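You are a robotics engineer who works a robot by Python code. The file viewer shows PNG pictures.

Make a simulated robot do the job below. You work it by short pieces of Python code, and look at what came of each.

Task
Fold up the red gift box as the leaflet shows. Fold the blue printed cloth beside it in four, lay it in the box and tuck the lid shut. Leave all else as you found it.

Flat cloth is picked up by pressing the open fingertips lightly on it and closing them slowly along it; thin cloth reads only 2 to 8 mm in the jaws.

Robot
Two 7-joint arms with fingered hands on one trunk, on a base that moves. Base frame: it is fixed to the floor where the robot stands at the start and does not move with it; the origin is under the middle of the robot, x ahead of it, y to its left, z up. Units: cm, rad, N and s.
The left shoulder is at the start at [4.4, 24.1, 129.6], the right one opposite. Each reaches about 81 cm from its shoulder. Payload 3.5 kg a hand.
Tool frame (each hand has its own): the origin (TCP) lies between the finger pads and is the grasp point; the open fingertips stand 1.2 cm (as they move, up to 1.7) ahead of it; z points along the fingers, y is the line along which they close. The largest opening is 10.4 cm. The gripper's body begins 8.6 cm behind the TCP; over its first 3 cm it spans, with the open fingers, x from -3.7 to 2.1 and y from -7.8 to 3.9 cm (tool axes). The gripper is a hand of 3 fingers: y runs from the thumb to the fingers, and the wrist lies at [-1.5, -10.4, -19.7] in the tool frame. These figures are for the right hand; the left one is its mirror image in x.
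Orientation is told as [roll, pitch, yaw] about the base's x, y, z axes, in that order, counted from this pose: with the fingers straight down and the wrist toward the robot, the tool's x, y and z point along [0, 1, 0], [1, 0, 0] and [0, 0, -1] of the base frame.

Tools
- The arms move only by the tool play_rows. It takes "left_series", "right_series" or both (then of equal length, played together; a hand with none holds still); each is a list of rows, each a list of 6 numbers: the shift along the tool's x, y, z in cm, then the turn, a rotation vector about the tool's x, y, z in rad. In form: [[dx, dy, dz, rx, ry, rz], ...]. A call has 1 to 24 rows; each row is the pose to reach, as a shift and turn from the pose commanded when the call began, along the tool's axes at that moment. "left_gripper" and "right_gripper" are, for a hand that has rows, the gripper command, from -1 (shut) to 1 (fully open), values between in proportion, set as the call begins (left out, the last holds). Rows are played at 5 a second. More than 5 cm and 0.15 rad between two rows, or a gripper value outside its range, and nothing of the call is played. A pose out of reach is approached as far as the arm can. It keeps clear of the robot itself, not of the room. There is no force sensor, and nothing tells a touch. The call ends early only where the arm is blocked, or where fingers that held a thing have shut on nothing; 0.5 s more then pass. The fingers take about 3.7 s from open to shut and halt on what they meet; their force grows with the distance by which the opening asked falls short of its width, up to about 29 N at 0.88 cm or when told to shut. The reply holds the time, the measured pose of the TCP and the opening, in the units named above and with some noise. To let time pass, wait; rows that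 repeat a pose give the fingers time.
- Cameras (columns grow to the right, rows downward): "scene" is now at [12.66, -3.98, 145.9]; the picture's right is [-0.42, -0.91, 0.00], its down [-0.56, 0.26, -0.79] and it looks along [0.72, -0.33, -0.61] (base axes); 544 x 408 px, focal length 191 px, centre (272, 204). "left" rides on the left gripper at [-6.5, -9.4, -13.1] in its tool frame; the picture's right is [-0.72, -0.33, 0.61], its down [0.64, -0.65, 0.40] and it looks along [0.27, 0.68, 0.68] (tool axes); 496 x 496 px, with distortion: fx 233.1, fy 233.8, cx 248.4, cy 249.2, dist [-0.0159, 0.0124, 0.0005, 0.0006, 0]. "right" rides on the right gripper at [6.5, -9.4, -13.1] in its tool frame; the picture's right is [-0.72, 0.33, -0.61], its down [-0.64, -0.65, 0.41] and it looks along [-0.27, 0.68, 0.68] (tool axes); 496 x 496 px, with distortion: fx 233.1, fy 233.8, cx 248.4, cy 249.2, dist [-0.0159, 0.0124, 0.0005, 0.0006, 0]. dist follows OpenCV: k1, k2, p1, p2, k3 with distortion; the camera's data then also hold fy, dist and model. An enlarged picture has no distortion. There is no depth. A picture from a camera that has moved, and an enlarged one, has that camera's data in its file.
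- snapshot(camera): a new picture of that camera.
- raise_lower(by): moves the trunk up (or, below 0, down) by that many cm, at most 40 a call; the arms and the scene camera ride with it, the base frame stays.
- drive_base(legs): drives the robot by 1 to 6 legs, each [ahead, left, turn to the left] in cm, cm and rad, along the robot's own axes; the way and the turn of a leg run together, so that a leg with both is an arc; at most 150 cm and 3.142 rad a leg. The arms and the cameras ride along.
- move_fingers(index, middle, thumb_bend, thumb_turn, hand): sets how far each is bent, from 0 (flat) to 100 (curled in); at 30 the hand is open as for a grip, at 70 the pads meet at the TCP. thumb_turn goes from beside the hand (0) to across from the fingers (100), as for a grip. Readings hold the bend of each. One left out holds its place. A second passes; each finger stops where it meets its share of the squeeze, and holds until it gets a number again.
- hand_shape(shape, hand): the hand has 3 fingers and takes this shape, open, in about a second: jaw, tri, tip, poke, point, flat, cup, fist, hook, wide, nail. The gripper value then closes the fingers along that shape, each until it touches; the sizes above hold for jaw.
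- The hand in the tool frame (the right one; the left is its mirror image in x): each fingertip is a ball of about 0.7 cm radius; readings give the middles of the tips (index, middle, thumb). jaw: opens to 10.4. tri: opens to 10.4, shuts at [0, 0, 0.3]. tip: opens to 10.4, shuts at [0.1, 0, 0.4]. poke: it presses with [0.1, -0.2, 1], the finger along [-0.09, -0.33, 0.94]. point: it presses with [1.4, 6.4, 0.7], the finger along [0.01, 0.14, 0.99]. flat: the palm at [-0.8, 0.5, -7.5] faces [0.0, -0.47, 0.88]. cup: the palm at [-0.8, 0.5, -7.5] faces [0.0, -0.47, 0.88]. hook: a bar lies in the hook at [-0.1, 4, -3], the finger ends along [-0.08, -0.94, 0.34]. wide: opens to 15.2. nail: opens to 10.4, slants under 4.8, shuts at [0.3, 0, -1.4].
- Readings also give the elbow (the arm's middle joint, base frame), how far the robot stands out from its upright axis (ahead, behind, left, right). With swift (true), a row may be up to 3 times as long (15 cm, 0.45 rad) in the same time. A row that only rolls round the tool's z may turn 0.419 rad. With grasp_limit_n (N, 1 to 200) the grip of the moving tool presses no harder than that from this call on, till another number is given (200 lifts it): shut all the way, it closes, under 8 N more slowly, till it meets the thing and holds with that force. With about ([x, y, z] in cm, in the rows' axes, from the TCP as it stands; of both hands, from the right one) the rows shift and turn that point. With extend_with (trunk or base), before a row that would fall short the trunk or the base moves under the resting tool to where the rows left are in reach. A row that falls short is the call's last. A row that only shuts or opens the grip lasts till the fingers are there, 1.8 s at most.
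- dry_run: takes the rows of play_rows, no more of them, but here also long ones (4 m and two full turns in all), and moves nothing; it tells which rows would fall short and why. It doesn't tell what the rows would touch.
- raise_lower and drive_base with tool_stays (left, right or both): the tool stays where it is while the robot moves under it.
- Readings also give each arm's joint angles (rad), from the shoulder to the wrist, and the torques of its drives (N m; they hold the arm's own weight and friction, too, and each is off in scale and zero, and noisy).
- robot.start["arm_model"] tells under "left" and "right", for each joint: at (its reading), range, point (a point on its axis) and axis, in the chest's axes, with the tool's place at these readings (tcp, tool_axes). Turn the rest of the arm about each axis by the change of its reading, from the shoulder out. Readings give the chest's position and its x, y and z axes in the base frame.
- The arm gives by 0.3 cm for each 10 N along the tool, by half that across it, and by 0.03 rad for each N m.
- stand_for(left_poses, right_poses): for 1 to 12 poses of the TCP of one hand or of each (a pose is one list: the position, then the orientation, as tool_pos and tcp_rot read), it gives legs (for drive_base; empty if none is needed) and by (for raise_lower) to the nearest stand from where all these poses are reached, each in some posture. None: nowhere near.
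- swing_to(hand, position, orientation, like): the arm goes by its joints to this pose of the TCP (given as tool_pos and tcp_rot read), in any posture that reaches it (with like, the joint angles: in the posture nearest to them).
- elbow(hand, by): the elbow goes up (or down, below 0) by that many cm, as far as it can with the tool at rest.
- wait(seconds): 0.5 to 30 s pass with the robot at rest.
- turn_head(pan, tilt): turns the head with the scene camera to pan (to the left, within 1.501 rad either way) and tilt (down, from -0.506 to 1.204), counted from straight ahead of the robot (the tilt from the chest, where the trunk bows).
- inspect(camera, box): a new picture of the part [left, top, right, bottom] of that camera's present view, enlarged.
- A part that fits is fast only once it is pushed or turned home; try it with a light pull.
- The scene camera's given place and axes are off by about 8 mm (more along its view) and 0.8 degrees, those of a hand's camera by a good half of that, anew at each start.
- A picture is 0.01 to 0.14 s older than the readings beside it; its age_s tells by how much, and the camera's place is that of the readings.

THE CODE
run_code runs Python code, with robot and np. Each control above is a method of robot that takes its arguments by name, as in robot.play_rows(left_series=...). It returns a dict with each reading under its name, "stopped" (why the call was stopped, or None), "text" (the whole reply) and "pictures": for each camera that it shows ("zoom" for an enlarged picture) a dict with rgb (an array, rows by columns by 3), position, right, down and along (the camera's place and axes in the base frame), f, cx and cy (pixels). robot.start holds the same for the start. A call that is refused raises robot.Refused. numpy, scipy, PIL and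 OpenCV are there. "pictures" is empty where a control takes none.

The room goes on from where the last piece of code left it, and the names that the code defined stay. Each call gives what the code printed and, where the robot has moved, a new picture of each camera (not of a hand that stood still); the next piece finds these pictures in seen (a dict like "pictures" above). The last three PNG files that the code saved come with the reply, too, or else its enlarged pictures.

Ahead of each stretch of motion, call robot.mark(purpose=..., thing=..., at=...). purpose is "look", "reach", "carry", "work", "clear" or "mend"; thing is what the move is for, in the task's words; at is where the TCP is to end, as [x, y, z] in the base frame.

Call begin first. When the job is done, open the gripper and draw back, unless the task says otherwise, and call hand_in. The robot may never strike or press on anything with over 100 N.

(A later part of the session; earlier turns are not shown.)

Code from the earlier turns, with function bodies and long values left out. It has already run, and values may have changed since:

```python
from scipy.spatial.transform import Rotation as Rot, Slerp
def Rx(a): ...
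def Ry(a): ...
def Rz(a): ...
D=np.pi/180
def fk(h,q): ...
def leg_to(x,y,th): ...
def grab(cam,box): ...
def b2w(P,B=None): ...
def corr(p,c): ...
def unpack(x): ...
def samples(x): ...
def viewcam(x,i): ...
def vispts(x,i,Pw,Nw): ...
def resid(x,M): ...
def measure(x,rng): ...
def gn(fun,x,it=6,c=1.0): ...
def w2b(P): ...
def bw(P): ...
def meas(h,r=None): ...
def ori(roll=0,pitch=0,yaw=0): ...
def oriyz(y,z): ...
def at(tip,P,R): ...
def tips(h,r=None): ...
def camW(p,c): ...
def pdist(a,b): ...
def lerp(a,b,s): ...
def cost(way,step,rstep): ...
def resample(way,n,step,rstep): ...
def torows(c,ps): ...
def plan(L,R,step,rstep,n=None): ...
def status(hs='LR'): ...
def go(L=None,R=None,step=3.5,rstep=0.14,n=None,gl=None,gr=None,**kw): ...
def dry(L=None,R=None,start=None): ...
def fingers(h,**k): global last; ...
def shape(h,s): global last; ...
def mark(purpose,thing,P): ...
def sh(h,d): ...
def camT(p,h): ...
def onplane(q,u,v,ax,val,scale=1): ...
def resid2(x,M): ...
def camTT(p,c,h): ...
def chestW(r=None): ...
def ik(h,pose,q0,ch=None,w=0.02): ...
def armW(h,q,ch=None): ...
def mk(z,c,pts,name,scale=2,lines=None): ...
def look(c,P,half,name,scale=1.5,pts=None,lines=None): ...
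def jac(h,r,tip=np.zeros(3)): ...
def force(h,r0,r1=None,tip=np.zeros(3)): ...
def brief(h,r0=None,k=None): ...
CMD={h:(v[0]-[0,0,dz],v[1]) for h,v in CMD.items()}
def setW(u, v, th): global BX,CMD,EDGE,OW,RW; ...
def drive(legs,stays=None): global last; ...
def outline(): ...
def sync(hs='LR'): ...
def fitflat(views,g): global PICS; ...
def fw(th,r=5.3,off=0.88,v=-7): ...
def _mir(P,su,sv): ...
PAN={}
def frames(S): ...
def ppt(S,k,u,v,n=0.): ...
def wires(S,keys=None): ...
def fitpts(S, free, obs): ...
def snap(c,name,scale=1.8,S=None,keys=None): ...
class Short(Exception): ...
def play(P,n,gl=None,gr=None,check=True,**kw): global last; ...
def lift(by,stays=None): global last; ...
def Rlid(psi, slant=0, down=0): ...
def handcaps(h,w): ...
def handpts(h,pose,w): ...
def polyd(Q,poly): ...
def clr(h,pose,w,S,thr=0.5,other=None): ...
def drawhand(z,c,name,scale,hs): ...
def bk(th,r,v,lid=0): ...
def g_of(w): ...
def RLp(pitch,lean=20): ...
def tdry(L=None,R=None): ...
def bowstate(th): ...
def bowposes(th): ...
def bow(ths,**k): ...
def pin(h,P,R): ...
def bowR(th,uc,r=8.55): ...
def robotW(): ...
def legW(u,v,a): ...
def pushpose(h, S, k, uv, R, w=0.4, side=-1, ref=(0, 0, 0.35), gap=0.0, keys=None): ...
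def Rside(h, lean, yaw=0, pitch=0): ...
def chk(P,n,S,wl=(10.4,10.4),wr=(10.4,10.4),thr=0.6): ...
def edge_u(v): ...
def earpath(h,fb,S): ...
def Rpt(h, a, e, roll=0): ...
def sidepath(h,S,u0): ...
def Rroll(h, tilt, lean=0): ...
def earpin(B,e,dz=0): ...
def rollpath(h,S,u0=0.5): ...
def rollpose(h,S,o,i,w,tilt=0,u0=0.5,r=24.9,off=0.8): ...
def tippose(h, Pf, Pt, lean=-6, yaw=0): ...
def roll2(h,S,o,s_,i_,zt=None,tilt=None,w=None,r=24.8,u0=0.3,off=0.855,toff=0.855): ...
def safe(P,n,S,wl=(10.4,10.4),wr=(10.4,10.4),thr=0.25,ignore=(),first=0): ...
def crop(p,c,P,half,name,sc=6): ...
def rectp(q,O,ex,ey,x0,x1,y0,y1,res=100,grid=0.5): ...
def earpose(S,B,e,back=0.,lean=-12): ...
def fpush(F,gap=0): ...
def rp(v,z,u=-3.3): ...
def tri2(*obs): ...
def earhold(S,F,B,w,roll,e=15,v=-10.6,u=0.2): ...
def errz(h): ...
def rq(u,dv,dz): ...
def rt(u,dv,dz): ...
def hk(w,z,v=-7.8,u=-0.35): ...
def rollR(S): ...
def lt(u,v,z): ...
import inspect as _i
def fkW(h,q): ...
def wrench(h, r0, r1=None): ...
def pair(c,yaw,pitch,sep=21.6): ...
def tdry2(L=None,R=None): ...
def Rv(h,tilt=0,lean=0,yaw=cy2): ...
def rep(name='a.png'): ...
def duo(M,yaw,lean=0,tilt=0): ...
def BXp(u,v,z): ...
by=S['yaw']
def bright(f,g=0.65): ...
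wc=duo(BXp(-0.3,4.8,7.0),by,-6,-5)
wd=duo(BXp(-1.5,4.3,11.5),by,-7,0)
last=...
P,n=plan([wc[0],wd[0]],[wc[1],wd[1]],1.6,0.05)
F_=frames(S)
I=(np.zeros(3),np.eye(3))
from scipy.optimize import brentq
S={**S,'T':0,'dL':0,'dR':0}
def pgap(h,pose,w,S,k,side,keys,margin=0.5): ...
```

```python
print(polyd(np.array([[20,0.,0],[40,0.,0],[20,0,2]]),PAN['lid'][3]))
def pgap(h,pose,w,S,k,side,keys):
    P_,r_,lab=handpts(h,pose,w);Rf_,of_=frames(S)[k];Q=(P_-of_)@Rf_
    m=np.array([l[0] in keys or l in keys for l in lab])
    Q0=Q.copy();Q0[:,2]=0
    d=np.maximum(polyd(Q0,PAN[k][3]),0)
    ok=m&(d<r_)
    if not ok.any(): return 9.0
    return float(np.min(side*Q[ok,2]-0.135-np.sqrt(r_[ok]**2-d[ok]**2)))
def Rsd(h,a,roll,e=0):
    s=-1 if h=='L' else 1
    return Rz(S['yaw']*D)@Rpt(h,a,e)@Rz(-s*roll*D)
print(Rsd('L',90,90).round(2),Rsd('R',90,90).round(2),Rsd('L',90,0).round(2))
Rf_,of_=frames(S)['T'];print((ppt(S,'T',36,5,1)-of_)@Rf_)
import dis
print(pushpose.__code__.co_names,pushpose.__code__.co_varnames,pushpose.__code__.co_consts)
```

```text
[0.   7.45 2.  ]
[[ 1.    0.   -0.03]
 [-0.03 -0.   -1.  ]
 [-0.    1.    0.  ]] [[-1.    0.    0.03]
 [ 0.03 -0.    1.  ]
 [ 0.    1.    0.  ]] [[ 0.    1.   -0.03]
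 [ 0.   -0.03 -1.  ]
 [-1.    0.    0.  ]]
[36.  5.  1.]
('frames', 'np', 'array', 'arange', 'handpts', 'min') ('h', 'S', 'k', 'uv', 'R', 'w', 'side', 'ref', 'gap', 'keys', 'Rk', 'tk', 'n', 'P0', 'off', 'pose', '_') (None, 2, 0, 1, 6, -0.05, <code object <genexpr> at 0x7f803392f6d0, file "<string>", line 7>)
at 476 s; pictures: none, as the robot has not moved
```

```python
def Rsd(h,a,roll,e=0):
    s=-1 if h=='L' else 1
    return Rz(S['yaw']*D)@Rpt(h,a,e)@Rz(s*roll*D)
def thumbon(h,Sx,k,uv,Rr_,w,gap=0,side=-1):
    tip=np.array([0,-(w/2+0.78),0.3]);nrm=frames(Sx)[k][0][:,2]*side
    p=ppt(Sx,k,uv[0],uv[1],side*0.86)-Rr_@tip
    for _ in range(4):
        g=pgap(h,(p,Rr_),w,Sx,k,side,('t',))
        if g>5: break
        p=p+nrm*(gap-g)
    return (p,Rr_)
WT=4.0
def tuckpose(th,extra=0,gap=0,a=72,L=4.4,vv=8.8,lid=None):
    Sx={**S,'T':th}
    if lid is not None: Sx['lid']=lid
    def f(roll,ret=False):
        ps=thumbon('L',Sx,'T',(32.55+L,vv),Rsd('L',a,roll),WT,gap)
        if ret: return ps
        return min(pgap('L',ps,WT,Sx,k,1,('i','m')) for k in ('lid','dL','T') if k!='T' or th<20)-extra
    r=brentq(f,15,140);return f(r,True),r,Sx
for th in (0,15,30,45,60,75,90,105,120):
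    ps,r_,Sx=tuckpose(th,lid=5)
    T_=ps[0]+np.array([[-0.6,2.7,.4],[1.1,2.7,.4],[0,-2.8,.3]])@ps[1].T
    Rf_,of_=frames(Sx)['lid']
    print(th,ps[0].round(1),round(r_,1),((T_[:2]-of_)@Rf_).round(1).tolist(),clr('L',ps,WT,Sx,0.5))
```

```text
0 [14.5 12.2 26. ] 119.7 [[32.0, 8.0, 0.9], [32.9, 7.6, 2.2]] {'lid:i2': 0.4, 'lid:i3': -0.0, 'T:i3': 0.2, 'T:t2': -0.0, 'T:t3': 0.2}
15 [13.9 12.4 25.9] 105.3 [[31.7, 8.4, 0.8], [32.3, 7.9, 2.4]] {'lid:i2': 0.3, 'lid:i3': 0.0, 'T:i3': 0.3, 'T:t2': -0.0, 'T:t3': 0.2}
Traceback (most recent call last):
  File "code258", line 22, in <module>
    ps,r_,Sx=tuckpose(th,lid=5)
             ~~~~~~~~^^^^^^^^^^
  File "code258", line 20, in tuckpose
    r=brentq(f,15,140);return f(r,True),r,Sx
ValueError: f(a) and f(b) must have different signs
at 476 s; pictures: none, as the robot has not moved
```

```python
def tuckpose(th,extra=0,gap=0,a=None,L=4.4,vv=8.6,lid=None):
    Sx={**S,'T':th}
    if a is None: a=np.interp(th,[0,90],[84,72])
    if lid is not None: Sx['lid']=lid
    def f(roll,ret=False):
        ps=thumbon('L',Sx,'T',(32.55+L,vv),Rsd('L',a,roll),WT,gap)
        if ret: return ps
        return min(pgap('L',ps,WT,Sx,k,1,('i','m')) for k in ('lid','dL','T') if k!='T' or th<20)-extra
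    r=150-min(th,90)*0.6
    while f(r)>0 and r>0: r-=3
    r=brentq(f,r,r+3);return f(r,True),r,Sx
TP=[]
for th in (0,15,30,45,60,75,90,105,120):
    ps,r_,Sx=tuckpose(th,lid=4);TP.append(ps)
    T_=ps[0]+np.array([[-0.6,2.7,.4],[1.1,2.7,.4],[0,-2.8,.3]])@ps[1].T
    Rf_,of_=frames(Sx)['lid']
    print(th,ps[0].round(1),round(r_,1),((T_[:2]-of_)@Rf_).round(1).tolist(),clr('L',ps,WT,Sx,0.5))
ent,r_,_=tuckpose(0,extra=0.7,gap=0.6);print(ent[0],r_)
pre=(ent[0]-ent[1][:,2]*5,ent[1]);print(pre[0])
via=(np.array([5.0,18,19]),lerp(CMD['L'],pre,0.5)[1])
tdry2(L=[via,pre,ent]+TP)
```

```text
0 [14.7 12.3 25.9] 115.2 [[31.8, 8.3, 0.9], [32.5, 8.2, 2.4]] {'lid:i2': 0.1, 'lid:i3': 0.0, 'T:i3': 0.3, 'T:t2': -0.0, 'T:t3': 0.2, 'dL:i1': 0.4, 'dL:i2': 0.4}
15 [14.1 12.3 25.8] 102.9 [[31.6, 8.4, 0.9], [32.0, 8.2, 2.5]] {'lid:i2': 0.1, 'lid:i3': 0.0, 'T:i3': 0.4, 'T:t2': -0.0, 'T:t3': 0.2, 'dL:i1': 0.4, 'dL:i2': 0.3}
30 [13.6 12.4 25.5] 90.6 [[31.4, 8.6, 0.8], [31.5, 8.3, 2.5]] {'lid:i2': 0.1, 'lid:i3': -0.0, 'T:t2': -0.0, 'T:t3': 0.2, 'dL:i1': 0.4, 'dL:i2': 0.3}
45 [13.  12.6 25. ] 78.6 [[31.1, 8.8, 0.8], [30.8, 8.5, 2.5]] {'lid:i2': 0.1, 'lid:i3': 0.0, 'T:t2': -0.0, 'T:t3': 0.2, 'dL:i1': 0.4, 'dL:i2': 0.2}
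60 [12.6 12.7 24.4] 67.3 [[30.7, 9.1, 0.8], [30.1, 8.8, 2.4]] {'lid:i2': 0.1, 'lid:i3': 0.0, 'T:t2': -0.0, 'T:t3': 0.1, 'dL:i1': 0.4, 'dL:i2': 0.2, 'dL:i3': 0.4}
75 [12.3 12.9 23.5] 58.1 [[30.1, 9.4, 0.8], [29.2, 9.0, 2.2]] {'lid:i2': 0.1, 'lid:i3': -0.0, 'T:t2': 0.0, 'T:t3': 0.0, 'dL:i1': 0.4, 'dL:i2': 0.1, 'dL:i3': 0.2}
90 [12.1 13.  22.5] 52.3 [[29.4, 9.7, 0.8], [28.4, 9.3, 2.1]] {'lid:i2': 0.1, 'lid:i3': -0.0, 'T:t2': 0.2, 'T:t3': 0.0, 'dL:i2': 0.1, 'dL:i3': 0.2}
105 [12.1 13.  21.4] 51.2 [[28.3, 9.7, 0.8], [27.2, 9.3, 2.1]] {'lid:i2': 0.1, 'lid:i3': 0.0, 'T:t2': 0.5, 'T:t3': 0.0, 'dL:i2': 0.1, 'dL:i3': 0.2}
120 [12.3 13.  20.2] 54.6 [[26.9, 9.6, 0.8], [25.9, 9.2, 2.2]] {'lid:i2': 0.1, 'lid:i3': -0.0, 'T:t3': -0.0, 'dL:i2': 0.1, 'dL:i3': 0.2}
[15.96  12.168 26.272] 133.3724263742214
[15.602 17.155 26.272]
left hand would fall short: row 8 (row 8: joint 3, 7 at its end (1 is at the shoulder); short by 0.1 cm and 0.646 rad; another posture of the arm reaches the last pose; with extend_with the robot looks for a place from which the rows are in reach)
left fingertips at the last pose, as now bent (base frame): [[69.3, -10.4, 98.5], [68.0, -11.0, 97.5], [66.2, -11.7, 102.2]]
at 476 s; pictures: scene
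```

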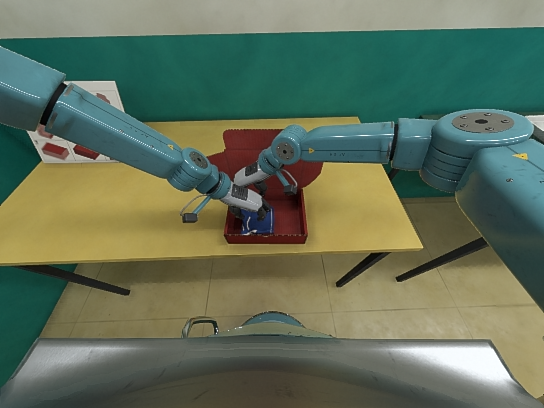

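```python
qL=np.array(last['left_joint angles']);qR=np.array(last['right_joint angles'])
def track(h,poses,q0):
    q_=np.array(q0,float)
    for ps in poses:
        q_,e,m=ik(h,ps,q_);print('  ',q_.round(2),round(float(e),3),round(float(m),2))
    return q_
flatp=(np.array([14.5,12,20.5]),Rsd('L',80,0));dustp=(np.array([13,17,12]),Rsd('L',80,0,15))
for seed in ([1.2,0.6,-1.5,1.3,1.5,-1.2,0],[1.2,0.6,-1.5,1.3,-1.5,1.2,0],[1.5,0.3,-2,1.0,2,-1.4,-1]):
    print(seed);track('L',[pre,TP[2],TP[5],TP[8],flatp,dustp],seed)
```

```text
[1.2, 0.6, -1.5, 1.3, 1.5, -1.2, 0]
   [ 1.4   0.52 -1.34  0.69  2.44 -1.73  2.23] 0.0 0.27
   [ 1.25  0.86 -1.27  1.58  2.04 -0.93  2.16] 0.0 0.82
   [ 0.99  0.99 -1.18  1.92  1.26 -0.48  2.37] 0.0 0.59
   [ 0.86  0.95 -1.15  1.9   1.04 -0.41  2.45] 0.0 0.55
   [ 0.66  0.78 -1.02  1.61  0.6   0.21  1.87] 0.0 0.91
   [ 0.68  0.88 -1.17  1.53  0.51  0.22  1.85] 0.0 0.99
[1.2, 0.6, -1.5, 1.3, -1.5, 1.2, 0]
   [ 1.33  0.5  -1.1   0.68 -0.89  1.79 -0.86] 0.0 0.22
   [ 1.08  0.8  -1.    1.58 -1.27  1.06 -0.92] 0.0 0.94
   [ 0.88  0.96 -1.04  1.92 -1.88  0.55 -0.81] 0.001 0.59
   [ 0.78  0.93 -1.03  1.9  -2.07  0.47 -0.76] 0.0 0.61
   [ 0.66  0.78 -1.02  1.61 -2.54 -0.21 -1.28] 0.0 0.32
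   [ 0.69  0.88 -1.17  1.53 -2.63 -0.22 -1.29] 0.0 0.23
[1.5, 0.3, -2, 1.0, 2, -1.4, -1]
   [ 0.87  0.33 -0.11  1.46  1.57 -1.98 -3.  ] 10.558 0.0
   [ 2.07  0.62 -2.57  1.57  0.26  0.62 -1.9 ] 0.0 0.0
   [ 1.8   0.92 -2.22  1.92 -0.12 -0.07 -2.19] 0.0 0.34
   [ 1.59  0.93 -2.08  1.9  -0.25 -0.16 -2.21] 0.0 0.48
   [ 1.46  0.75 -2.21  1.61 -1.47 -0.79 -1.82] 0.0 0.35
   [ 1.43  0.79 -2.32  1.53 -1.53 -0.71 -1.88] 0.0 0.24
at 476 s; pictures: none, as the robot has not moved
```

```python
ent,r_,_=tuckpose(0,extra=0.55,gap=0.45);print(ent[0],r_)
pre=(ent[0]-ent[1][:,2]*4.5,ent[1])
routes={'a':[(np.array([2.0,16,17]),ori(-25,-25,-55)),(np.array([9.0,19,23]),Rsd('L',70,65,15))],
        'b':[(np.array([3.0,16,18]),ori(-30,-35,-60))],
        'c':[(np.array([3.0,16,18]),Rsd('L',50,45,40)),(np.array([10.0,18,24]),Rsd('L',72,90,10))],
        'd':[(np.array([5.0,17,19]),Rsd('L',55,70,35))]}
for k,v in routes.items():
    print(k,[round(np.linalg.norm(Rot.from_matrix(a[1].T@b[1]).as_rotvec())/D) for a,b in zip([CMD['L']]+v,v+[pre])])
    tdry(L=v+[pre,ent]+TP+[flatp,dustp])
```

```text
[15.957 12.181 26.165] 129.88705870467916
a [49, 136, 66]
left hand would fall short: row 9 (row 9: joint 3, 7 at its end (1 is at the shoulder); short by 0.1 cm and 0.646 rad; another posture of the arm reaches the last pose; with extend_with the robot looks for a place from which the r
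b [53, 169]
left hand would fall short: row 8 (row 8: joint 3, 7 at its end (1 is at the shoulder); short by 0.1 cm and 0.646 rad; another posture of the arm reaches the last pose; with extend_with the robot looks for a place from which the r
c [178, 50, 42]
left hand would fall short: row 9 (row 9: joint 3, 7 at its end (1 is at the shoulder); short by 0.1 cm and 0.646 rad; another posture of the arm reaches the last pose; with extend_with the robot looks for a place from which the r
d [164, 66]
left hand would fall short: row 8 (row 8: joint 3, 7 at its end (1 is at the shoulder); short by 0.1 cm and 0.646 rad; another posture of the arm reaches the last pose; with extend_with the robot looks for a place from which the r
at 476 s; pictures: scene
```

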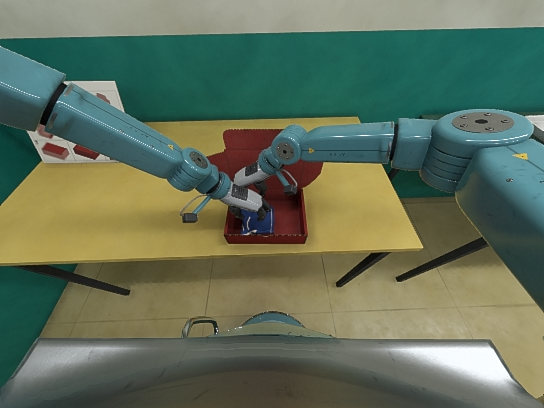

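```python
def fingeron(h,Sx,k,uv,Rr_,w,gap=0,side=-1):
    sx=1 if h=='R' else -1
    Rf_,of_=frames(Sx)[k];nrm=Rf_[:,2]*side
    T_=np.array([[0.6*sx,w/2+0.72,0.4],[-1.1*sx,w/2+0.72,0.4]])@Rr_.T
    d=T_@nrm;wt=np.exp(-d/0.4);wt/=wt.sum();tip=wt@T_
    p=ppt(Sx,k,uv[0],uv[1],side*0.86)-tip
    for _ in range(4):
        g=pgap(h,(p,Rr_),w,Sx,k,side,('i','m'))
        if g>5: break
        p=p+nrm*(gap-g)
    return (p,Rr_)
def tuckpose(th,extra=0,gap=0,a=None,L=4.3,vv=8.6,lid=4,h='L'):
    Sx={**S,'T':th,'lid':lid};sg=1 if h=='L' else -1
    if a is None: a=np.interp(th,[0,90],[84,68])
    def f(roll,ret=False):
        ps=fingeron(h,Sx,'T',(32.55+L,sg*vv),Rsd(h,a,roll),WT,gap)
        if ret: return ps
        return min(pgap(h,ps,WT,Sx,k,1,('t',)) for k in ('lid','dL','dR','T') if k!='T' or th<20)-extra
    r=-35-min(th,90)*0.6
    while f(r)>0 and r>-200: r-=3
    r=brentq(f,r,r+3);return f(r,True),r,Sx
TP=[]
for th in (0,15,30,45,60,75,90,105,120):
    ps,r_,Sx=tuckpose(th,lid=np.interp(th,[0,60],[1,10]));TP.append(ps)
    T_=ps[0]+np.array([[-0.6,2.7,.4],[1.1,2.7,.4],[0,-2.8,.3]])@ps[1].T
    Rf_,of_=frames(Sx)['lid'];Rt_,ot_=frames(Sx)['T']
    print(th,ps[0].round(1),round(r_,1),((T_[2]-of_)@Rf_).round(1).tolist(),((T_[:2]-ot_)@Rt_).round(1).tolist(),clr('L',ps,WT,Sx,0.5),(ps[0]+ps[1]@np.array([1.5,-10.4,-19.7])).round(0))
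ent,r_,_=tuckpose(0,extra=0.55,gap=0.45,lid=0.1);print(ent[0],r_)
pre=(ent[0]-ent[1][:,2]*4.5,ent[1]);print(pre[0])
via=(np.array([5.0,17,20]),lerp(CMD['L'],pre,0.5)[1])
tdry(L=[via,pre,ent]+TP+[lerp(TP[-1],flatp,0.5),flatp,dustp])
```

```text
0 [16.2 12.4 25.6] -60.5 [31.7, 8.5, 1.0] [[36.9, 8.6, -1.0], [36.1, 8.8, -2.5]] {'lid:t2': 0.4, 'lid:t3': 0.1, 'T:i2': -0.0, 'T:i3': 0.1, 'T:t3': 0.4, 'dL:t1': -0.0, 'dL:t2': 0.4} [11. 32. 16.]
15 [15.  12.5 25.7] -75.8 [31.5, 8.6, 0.9] [[36.9, 8.6, -1.1], [36.0, 8.8, -2.6]] {'lid:t2': 0.3, 'lid:t3': 0.0, 'T:i2': 0.0, 'T:i3': 0.1, 'T:t3': 0.5, 'dL:t1': -0.0, 'dL:t2': 0.4} [12. 32. 15.]
30 [13.7 12.6 25.5] -90.4 [31.3, 8.8, 0.9] [[36.9, 8.6, -1.1], [36.0, 8.9, -2.5]] {'lid:t2': 0.3, 'lid:t3': 0.0, 'T:i2': -0.0, 'T:i3': 0.1, 'dL:t1': 0.1, 'dL:t2': 0.3, 'dL:t3': 0.5} [12. 32. 15.]
45 [12.4 12.9 25.1] -104.9 [31.1, 9.2, 0.8] [[36.9, 8.6, -1.1], [35.9, 9.0, -2.4]] {'lid:t2': 0.3, 'lid:t3': -0.0, 'T:i2': -0.0, 'T:i3': 0.1, 'dL:t1': 0.2, 'dL:t2': 0.3, 'dL:t3': 0.4} [12. 33. 15.]
60 [11.3 13.1 24.3] -119.0 [30.7, 9.6, 0.8] [[36.9, 8.6, -1.0], [35.9, 9.0, -2.3]] {'lid:t2': 0.4, 'lid:t3': -0.0, 'T:i2': -0.0, 'T:i3': 0.1, 'dL:t1': 0.4, 'dL:t2': 0.3, 'dL:t3': 0.3} [12. 34. 16.]
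75 [11.  13.3 23.5] -128.9 [30.2, 10.0, 0.8] [[36.9, 8.6, -0.9], [35.8, 9.0, -2.1]] {'lid:t3': -0.0, 'T:i2': 0.0, 'T:i3': -0.0, 'dL:t2': 0.3, 'dL:t3': 0.2} [12. 34. 16.]
90 [10.9 13.5 22.7] -136.0 [29.5, 10.3, 0.8] [[36.9, 8.6, -0.9], [35.7, 9.0, -1.9]] {'lid:t3': 0.0, 'T:i2': 0.2, 'T:i3': -0.0, 'dL:t2': 0.4, 'dL:t3': 0.2} [12. 35. 17.]
105 [10.9 13.5 21.6] -138.8 [28.5, 10.3, 0.8] [[37.0, 8.6, -0.9], [35.6, 9.0, -1.7]] {'lid:t3': 0.0, 'T:i2': 0.3, 'T:i3': 0.0, 'dL:t2': 0.3, 'dL:t3': 0.2} [12. 35. 16.]
120 [11.1 13.4 20.3] -138.7 [27.2, 10.3, 0.8] [[37.3, 8.5, -0.9], [35.7, 8.9, -1.2]] {'lid:t3': -0.0, 'T:i2': 0.5, 'T:i3': -0.0, 'T:m3': 0.4, 'dL:t2': 0.3, 'dL:t3': 0.2} [13. 35. 15.]
[16.479 12.311 25.759] -50.13473428592215
[16.157 16.799 25.759]
every row is in reach
at 476 s; pictures: scene
```

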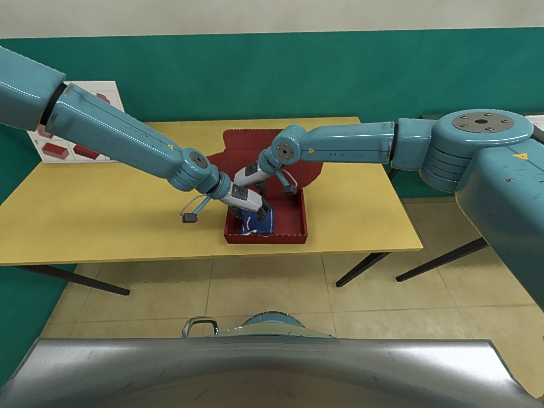

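```python
def tk(th,lid,**k): return tuckpose(th,lid=lid,a=np.interp(th,[0,90],[79,68]),L=4.1,**k)
def floorpose(h,u,v,tilt,lean,w=0.6,gap=0):
    Rr_=Rz(S['yaw']*D)@Rroll(h,tilt,lean);p=BXp(u,v,2.0)
    p[2]+=gap-pgap(h,(p,Rr_),w,S,'base',1,('t','i','m'));return (p,Rr_)
HP=floorpose('R',-1.5,-5.6,4,-10);print(HP[0],clr('R',HP,0.6,S,1.5))
ent,r_,_=tk(0,0.1,extra=0.55,gap=0.45);pre=(ent[0]-ent[1][:,2]*4.6,ent[1]);print(ent[0],r_,pre[0])
via=(np.array([5.5,18,20]),lerp(CMD['L'],pre,0.5)[1])
wR=[(BXp(1.0,0,11.8),lerp(CMD['R'],HP,0.4)[1]),(BXp(-1.5,-5.3,9.5),HP[1]),(HP[0]+[0,0,1.0],HP[1])]
wL=[(np.array([1.8,13.5,14.5]),lerp(CMD['L'],pre,0.15)[1]),via,pre]
P,n=plan(wL,wR,3.0,0.13);print(n)
safe(P,n,S,wl=(3.4,4),wr=(3.3,0.6),thr=0.7,ignore=('base',))
mark('reach','red gift box',pre[0])
play(P,n,gl=g_of(WT),gr=g_of(0.6))
status();r0=last
q=look('scene',BXp(0,1,3),13,'a.png',1.5);bright('a.png')
ql=snap('left','b.png',1.8,S,['lid','T','dL']);qr=snap('right','c.png',1.5)
```

```text
[ 4.463 -1.759  1.413] {'base:i2': 1.2, 'base:i3': 0.0, 'base:m2': 1.2, 'base:m3': 0.3, 'base:t3': 0.1, 'sR:t1': 1.3, 'iR:t1': 1.3, 'table:i2': 1.4, 'table:i3': 0.3, 'table:m2': 1.5, 'table:m3': 0.6, 'table:t3': 0.3}
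[16.507 12.17  25.614] -47.82592355724735 [15.779 16.713 25.614]
14
L p [15.72 16.7  25.42] rpy [-90. -48.  10.] err [-0.05 -0.01 -0.19] [-0.3  0.2  0.3] w 3.94 [55.0, 55.0, 55.0, 100.0] 
   tips [[17.05, 16.54, 27.81], [18.33, 16.76, 26.71], [13.9, 16.09, 23.3]] q [1.13, 0.76, -1.71, 1.23, 0.99, 1.11, 1.18]
R p [ 4.31 -1.73  2.41] rpy [-10.  -4.  89.] err [-0.15  0.03 -0.  ] [-0.3  0.2  0.3] w 0.64 [68.0, 68.0, 68.0, 100.0] 
   tips [[3.83, -0.64, 2.0], [5.54, -0.71, 2.29], [4.32, -2.88, 2.01]] q [1.32, 0.53, -1.9, 1.57, -1.55, 0.39, 2.41]
at 480 s; pictures: scene, right, left, a.png, b.png, c.png
```

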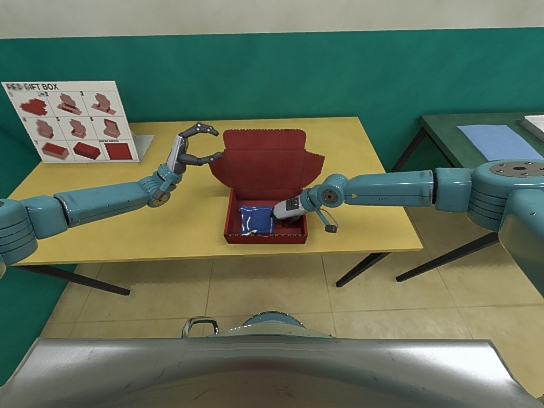

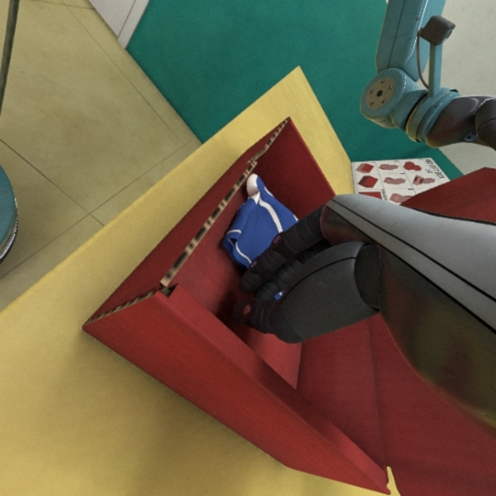

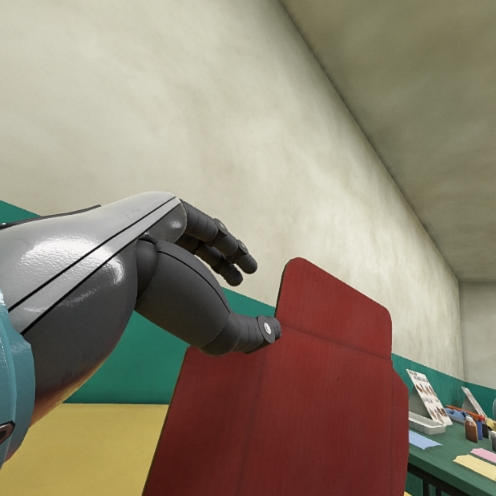

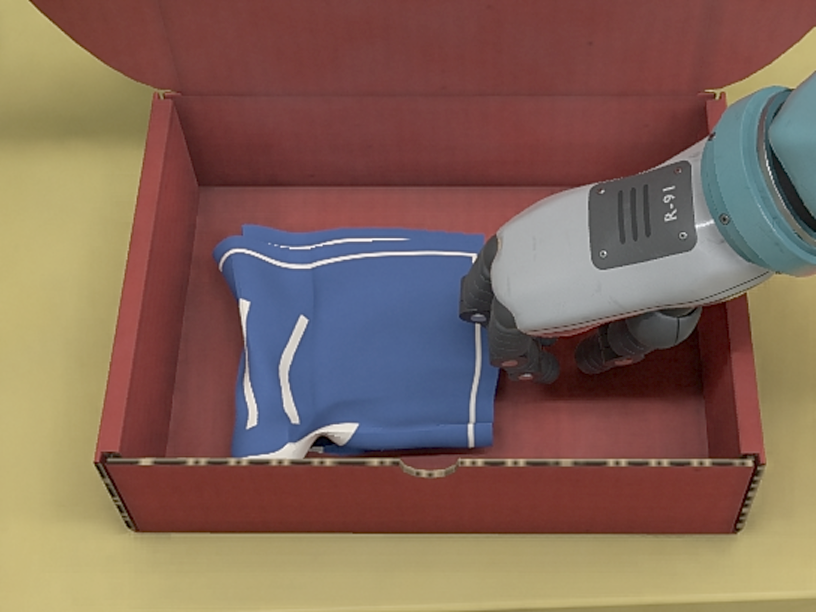

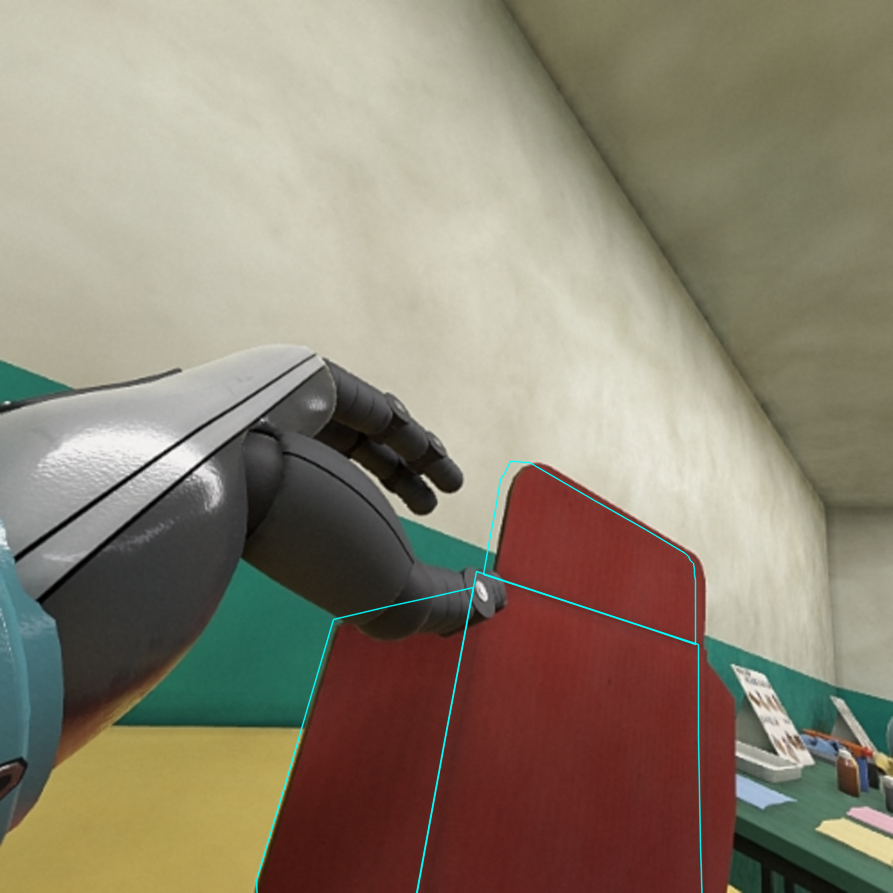

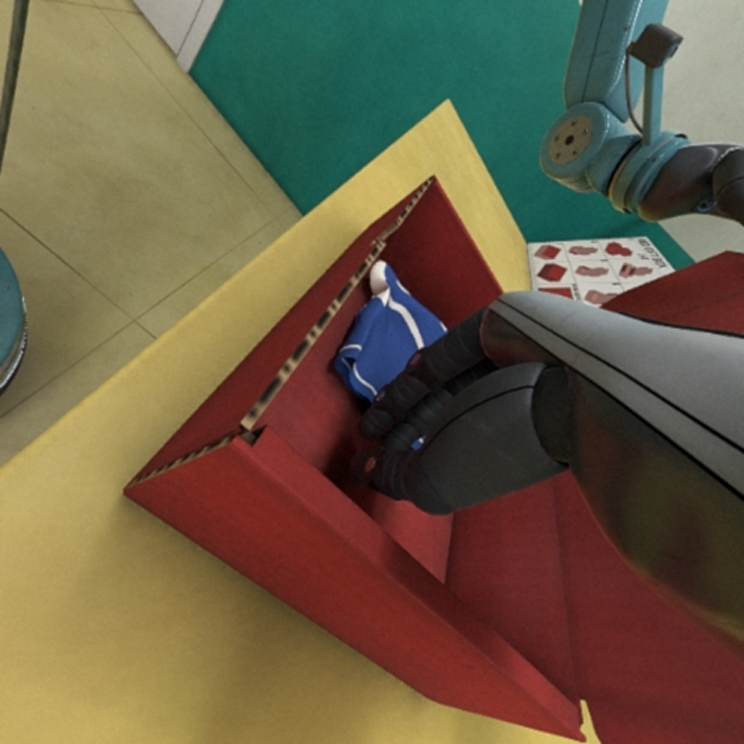

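```python
qr=look('right',BXp(-2.5,1,1.5),6.5,'c.png',1.8);bright('c.png',0.55)
q=look('scene',BXp(-1,3,2),7.5,'a.png',1.8);bright('a.png')
qs=look('scene',ppt(S,'lid',30,0),15,'b.png',1.8,lines=wires(S,['lid','T','dL','dR']))
```

```text
at 480 s; pictures: c.png, a.png, b.png
```

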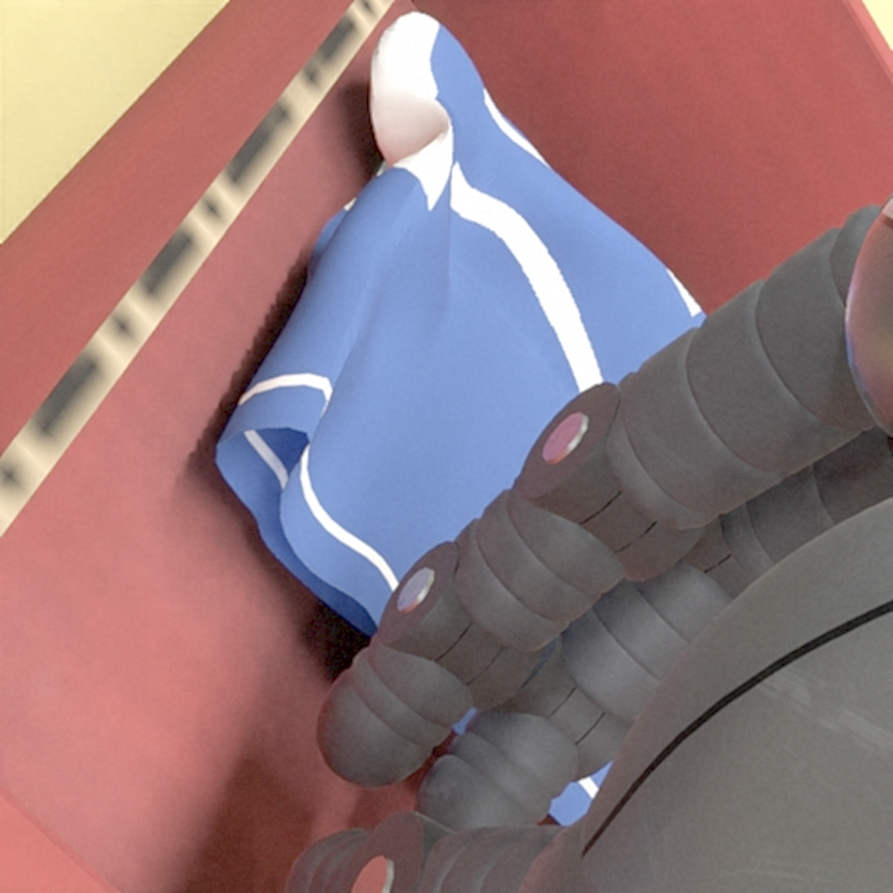

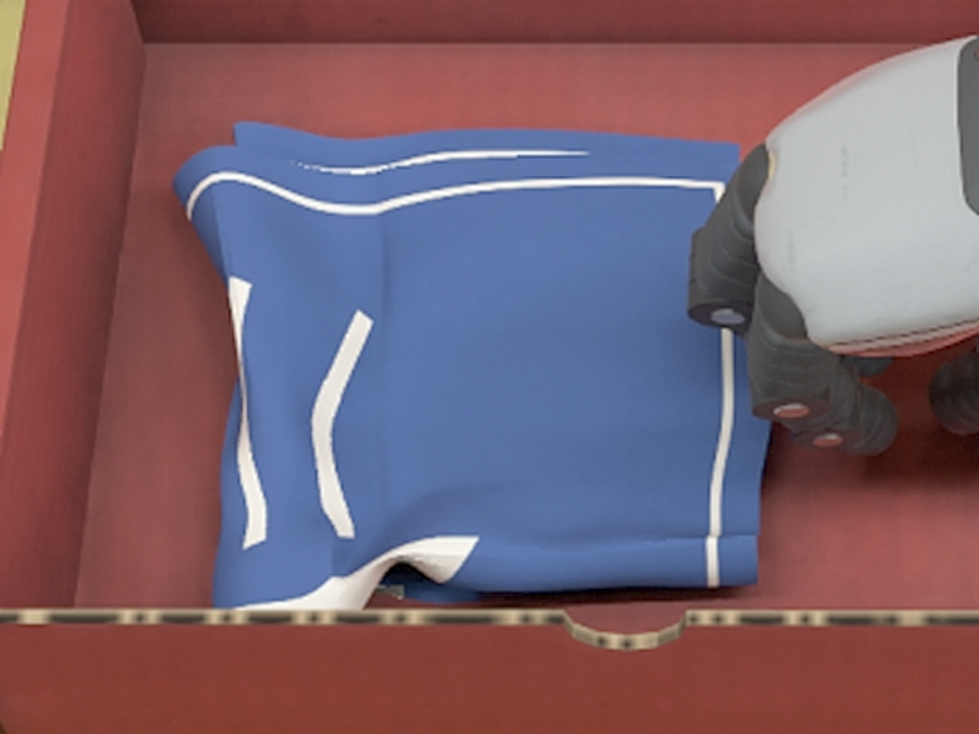

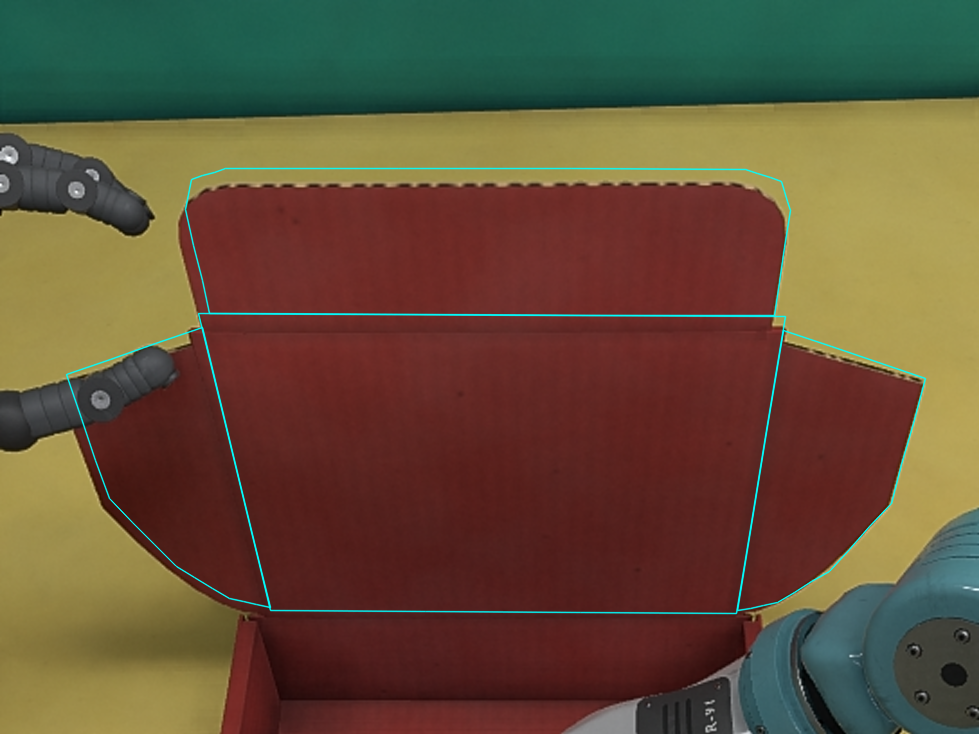

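```python
def toB(P): return (Rz(-S['yaw']*D)@(np.array(P)-[S['u'],S['v'],0])).round(2)
for nm_,a_,b_ in (('mid steam low',(255,545),(486,92)),('right steam low',(346,537),(456,165)),('bowl TR',(478,537),(431,209)),('border at fold',(712,540),(329,385))):
    P_,e_=tri2((q,1.8,a_),(qr,1.8,b_));print(nm_,toB(P_),e_)
ql=snap('left','b.png',1.8)
obs=[(qs,1.8,(192,331),'lid',32.55,11.18),(qs,1.8,(783,331),'lid',32.55,-11.18),(qs,1.8,(480,185),'T',38.6,0.1),(qs,1.8,(923,382),'dR',29.6,-17.1),(ql,1.8,(706,650),'lid',32.55,-11.18),(ql,1.8,(337,622),'dL',29.6,17.1),(ql,1.8,(736,700),'dR',29.6,-17.1)]
r_=fitpts(S,['lid','T','dL','dR'],obs);print(r_)
```

```text
mid steam low [-5.11  7.57  2.15] [0.04, 0.04]
right steam low [-4.75  5.84  1.79] [0.05, 0.05]
bowl TR [-5.07  3.14  2.47] [0.07, 0.07]
border at fold [-5.07 -1.46  2.42] [0.08, 0.08]
{'lid': 2.5, 'T': 0.2, 'dL': -2.3, 'dR': -2.7} res [ 0.13 -0.23  0.14 -0.13  0.02  0.    0.11  0.07  0.25 -0.3   0.03 -0.06
  0.01 -0.19]
{'F': np.float64(88.23016377495486), 'B': np.float64(87.445263311933), 'eBR': 90, 'eFR': 90, 'u': np.float64(6.1475850108301024), 'v': np.float64(3.788711345536661), 'yaw': np.float64(-1.8948648782343582), 'eBL': 90, 'eFL': 90, 'oL': np.float64(90.18404152005581), 'sL': 80, 'iL': 99, 'oR': np.float64(89.01988516974028), 'sR': 93, 'iR': 87, 'lid': np.float64(2.5321204191533777), 'z': 0, 'roll': 0, 'T': np.float64(0.1619694852901688), 'dL': np.float64(-2.3385852149429285), 'dR': np.float64(-2.6927633295495963)}
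at 480 s; pictures: b.png
```

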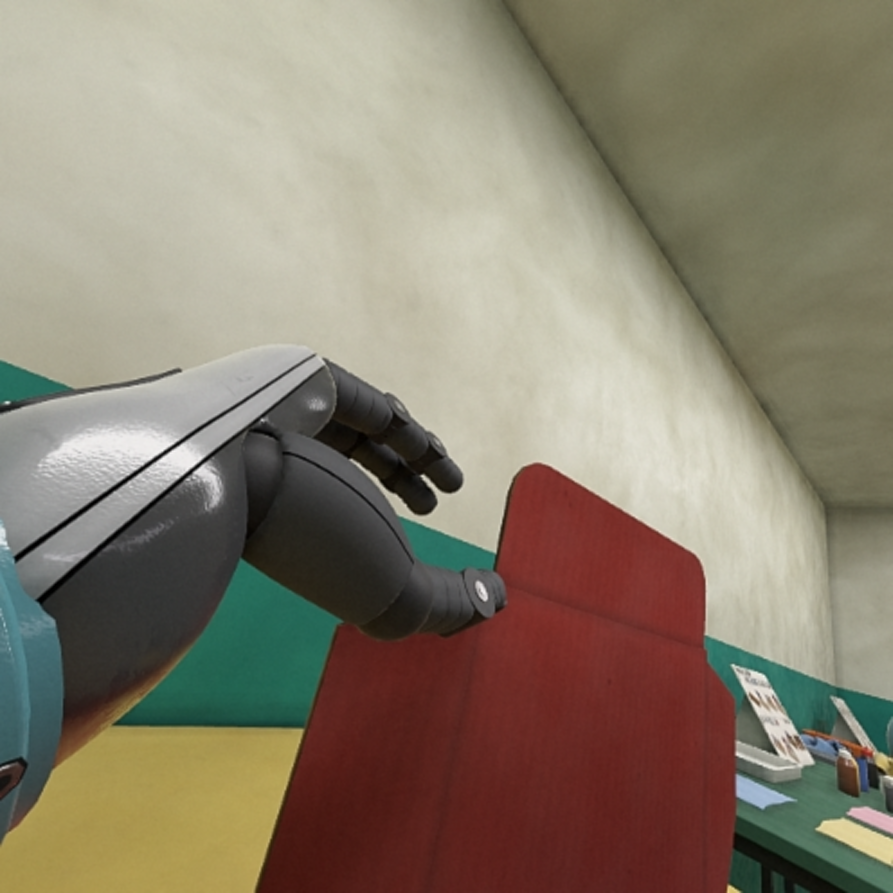

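```python
S={**r_,'dL':-1,'dR':-1,'T':0}
ent,r_,_=tk(0,S['lid'],extra=0.5,gap=0.4);pre2=(ent[0]-ent[1][:,2]*3.6,ent[1])
t0=tk(0,S['lid'])[0]
P,n=plan([pre2,ent,t0],[(HP[0]-[0,0,0.85],HP[1])],1.5,0.08);print(n)
safe(P,n-1,S,wl=(4,4),wr=(0.6,0.6),thr=0.05,ignore=('base','table'))
mark('reach','red gift box',t0[0])
play(P,n)
brief('L',r0);brief('R',r0)
ql=snap('left','b.png',1.5,S,['lid','T','dL']);qs=look('scene',ppt(S,'lid',31,7),11,'a.png',1.5)
```

```text
6
L err [-0.07  0.04 -0.08] [-0.3  0.4  0.3] tips [[16.51, 12.09, 27.96], [18.0, 12.35, 27.19], [14.48, 11.84, 22.83]] [55.0, 55.0, 55.0, 100.0] F [-1.2  1.6 -0.3]
R err [-0.05  0.05  0.95] [-0.  -0.2 -0. ] tips [[3.95, -0.61, 1.1], [5.65, -0.69, 1.4], [4.42, -2.85, 1.1]] [68.0, 68.0, 67.0, 100.0] F [-4.5 -4.6 18.8]
at 482 s; pictures: scene, right, left, b.png, a.png
```

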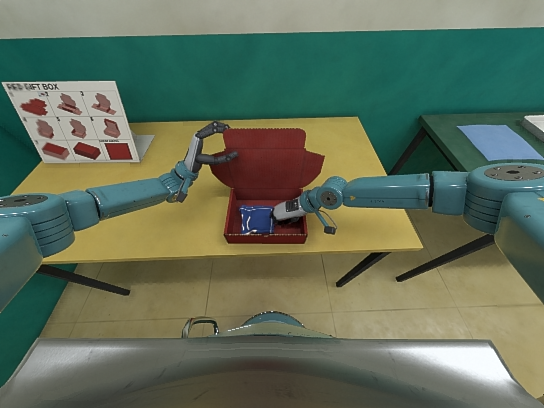

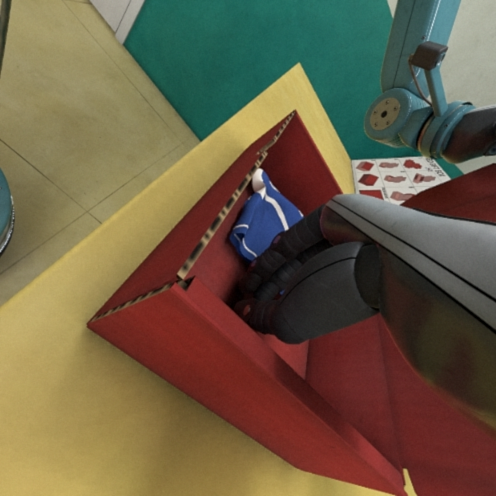

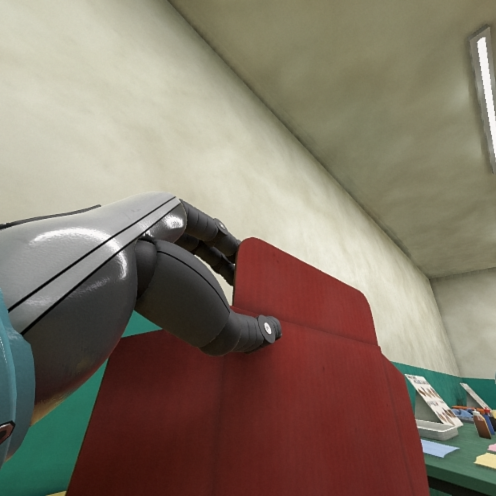

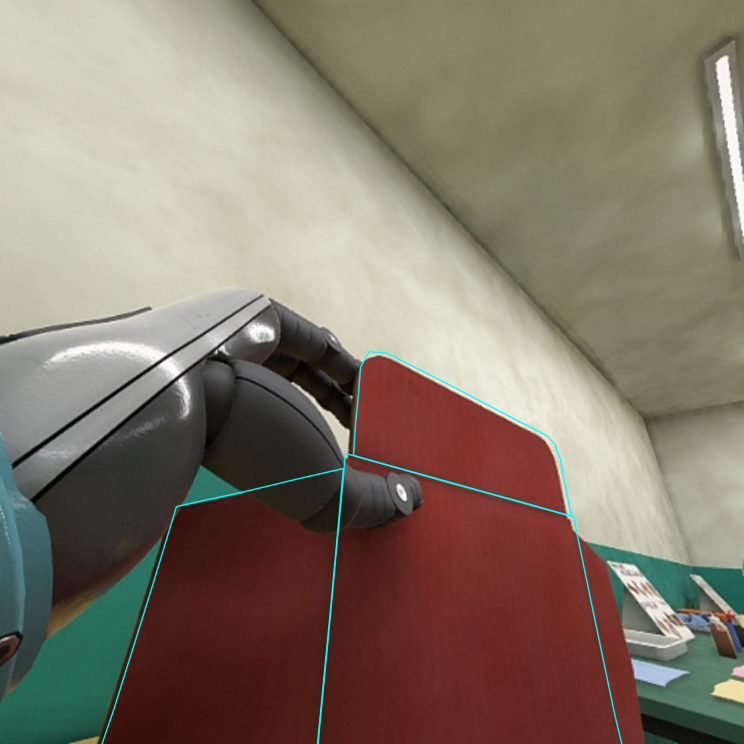

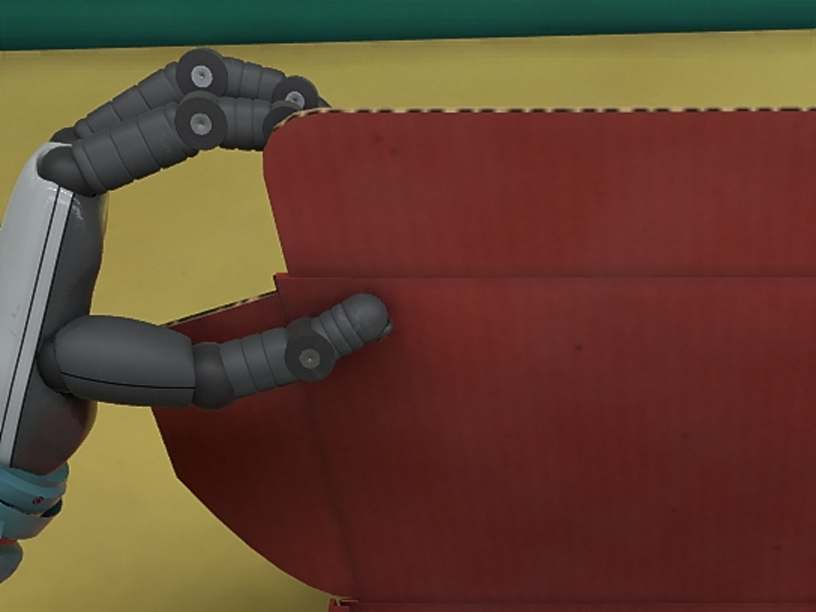

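```python
lidf=lambda th: float(np.interp(th,[0,60],[2.5,9]))
rL0=last
W_=[tk(th,lidf(th))[0] for th in (10,20,30,40,50)]
mark('work','red gift box',W_[-1][0])
go(L=W_,n=10)
brief('L',rL0);brief('R',r0)
Sx={**S,'T':50,'lid':lidf(50)}
ql=snap('left','b.png',1.5,Sx,['lid','T','dL']);qs=look('scene',ppt(Sx,'lid',29,3),15,'a.png',1.5,lines=wires(Sx,['lid','T']))
```

```text
L err [-0.09 -0.03 -0.05] [-0.5  1.1 -0.2] tips [[10.99, 12.21, 27.04], [12.54, 12.65, 27.58], [13.11, 12.95, 22.36]] [54.0, 55.0, 55.0, 100.0] F [-3.  -0.1  1.3]
R err [0.03 0.14 0.95] [ 0.2 -0.3 -0. ] tips [[4.02, -0.53, 1.1], [5.72, -0.61, 1.41], [4.6, -2.67, 1.09]] [68.0, 68.0, 68.0, 100.0] F [-2.4 -2.9 17.1]
at 485 s; pictures: scene, left, b.png, a.png
```

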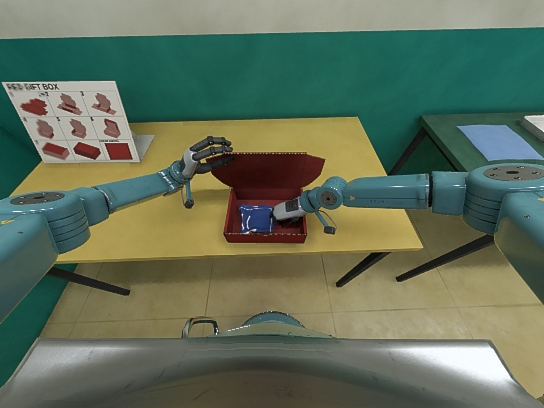

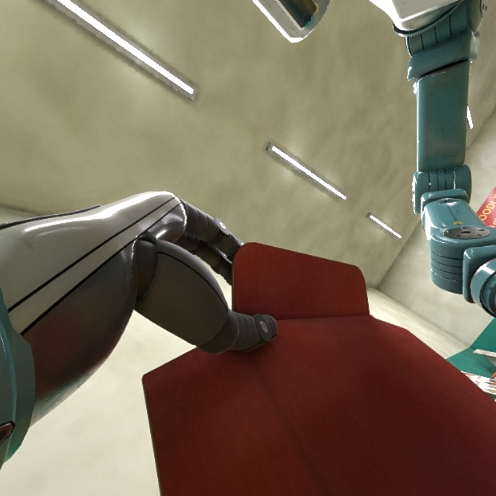

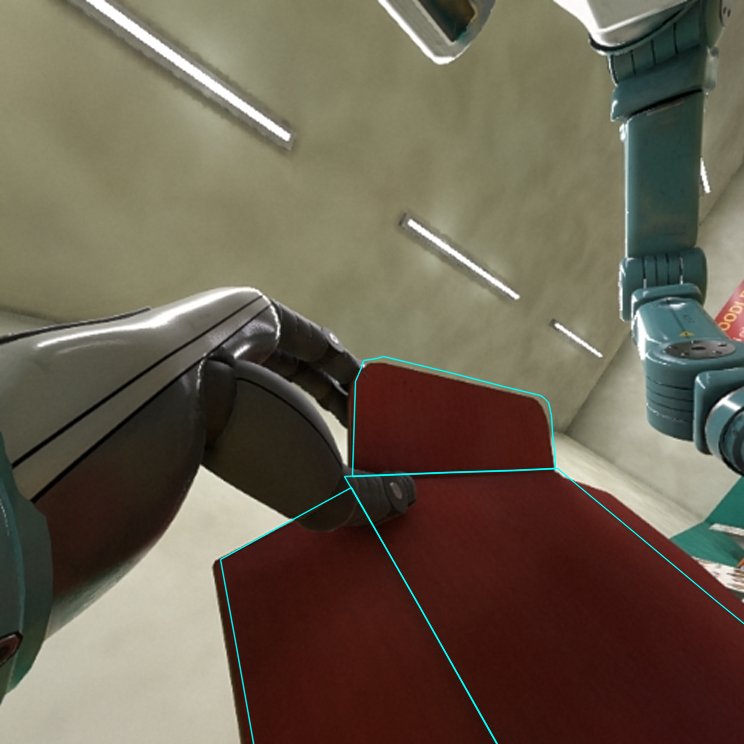

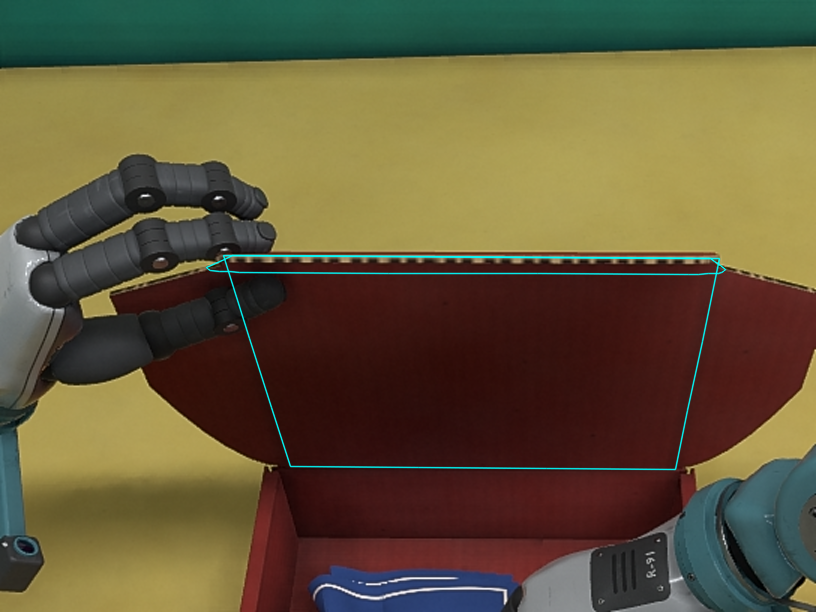

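```python
W_=[tk(th,lidf(th))[0] for th in (60,70,80,90,100,110)]
for w_,th in zip(W_,(60,70,80,90,100,110)): print(th,clr('L',w_,WT,{**S,'T':th,'lid':9},0.25,('R',meas('R'),0.6)))
mark('work','red gift box',W_[-1][0])
go(L=W_,n=10)
brief('L',rL0);brief('R',r0)
Sx={**S,'T':110,'lid':9}
ql=snap('left','b.png',1.5,Sx,['lid','T','dL']);qs=look('scene',ppt(Sx,'lid',29,3),15,'a.png',1.5,lines=wires(Sx,['lid','T']))
```

```text
60 {'lid:t3': 0.0, 'T:i2': 0.0, 'T:i3': 0.1}
70 {'lid:t3': 0.0, 'T:i2': -0.0, 'T:i3': 0.0}
80 {'lid:t3': 0.0, 'T:i2': 0.1, 'T:i3': -0.0}
90 {'lid:t3': 0.0, 'T:i2': 0.2, 'T:i3': -0.0, 'dL:t3': 0.2}
100 {'lid:t3': -0.0, 'T:i3': -0.0, 'dL:t3': 0.2}
110 {'lid:t3': 0.0, 'T:i3': 0.0, 'dL:t3': 0.2}
L err [-0.06  0.01  0.2 ] [-0.8  0.4  0.2] tips [[9.11, 12.25, 22.98], [10.25, 12.69, 24.07], [13.59, 14.01, 19.32]] [54.0, 55.0, 52.0, 100.0] F [-2.9 -1.   5.5]
R err [0.1  0.2  0.99] [ 0.2 -0.5  0.1] tips [[4.09, -0.47, 1.14], [5.79, -0.54, 1.45], [4.57, -2.65, 1.13]] [68.0, 68.0, 68.0, 100.0] F [-0.5 -2.  17. ]
at 487 s; pictures: scene, left, b.png, a.png
```

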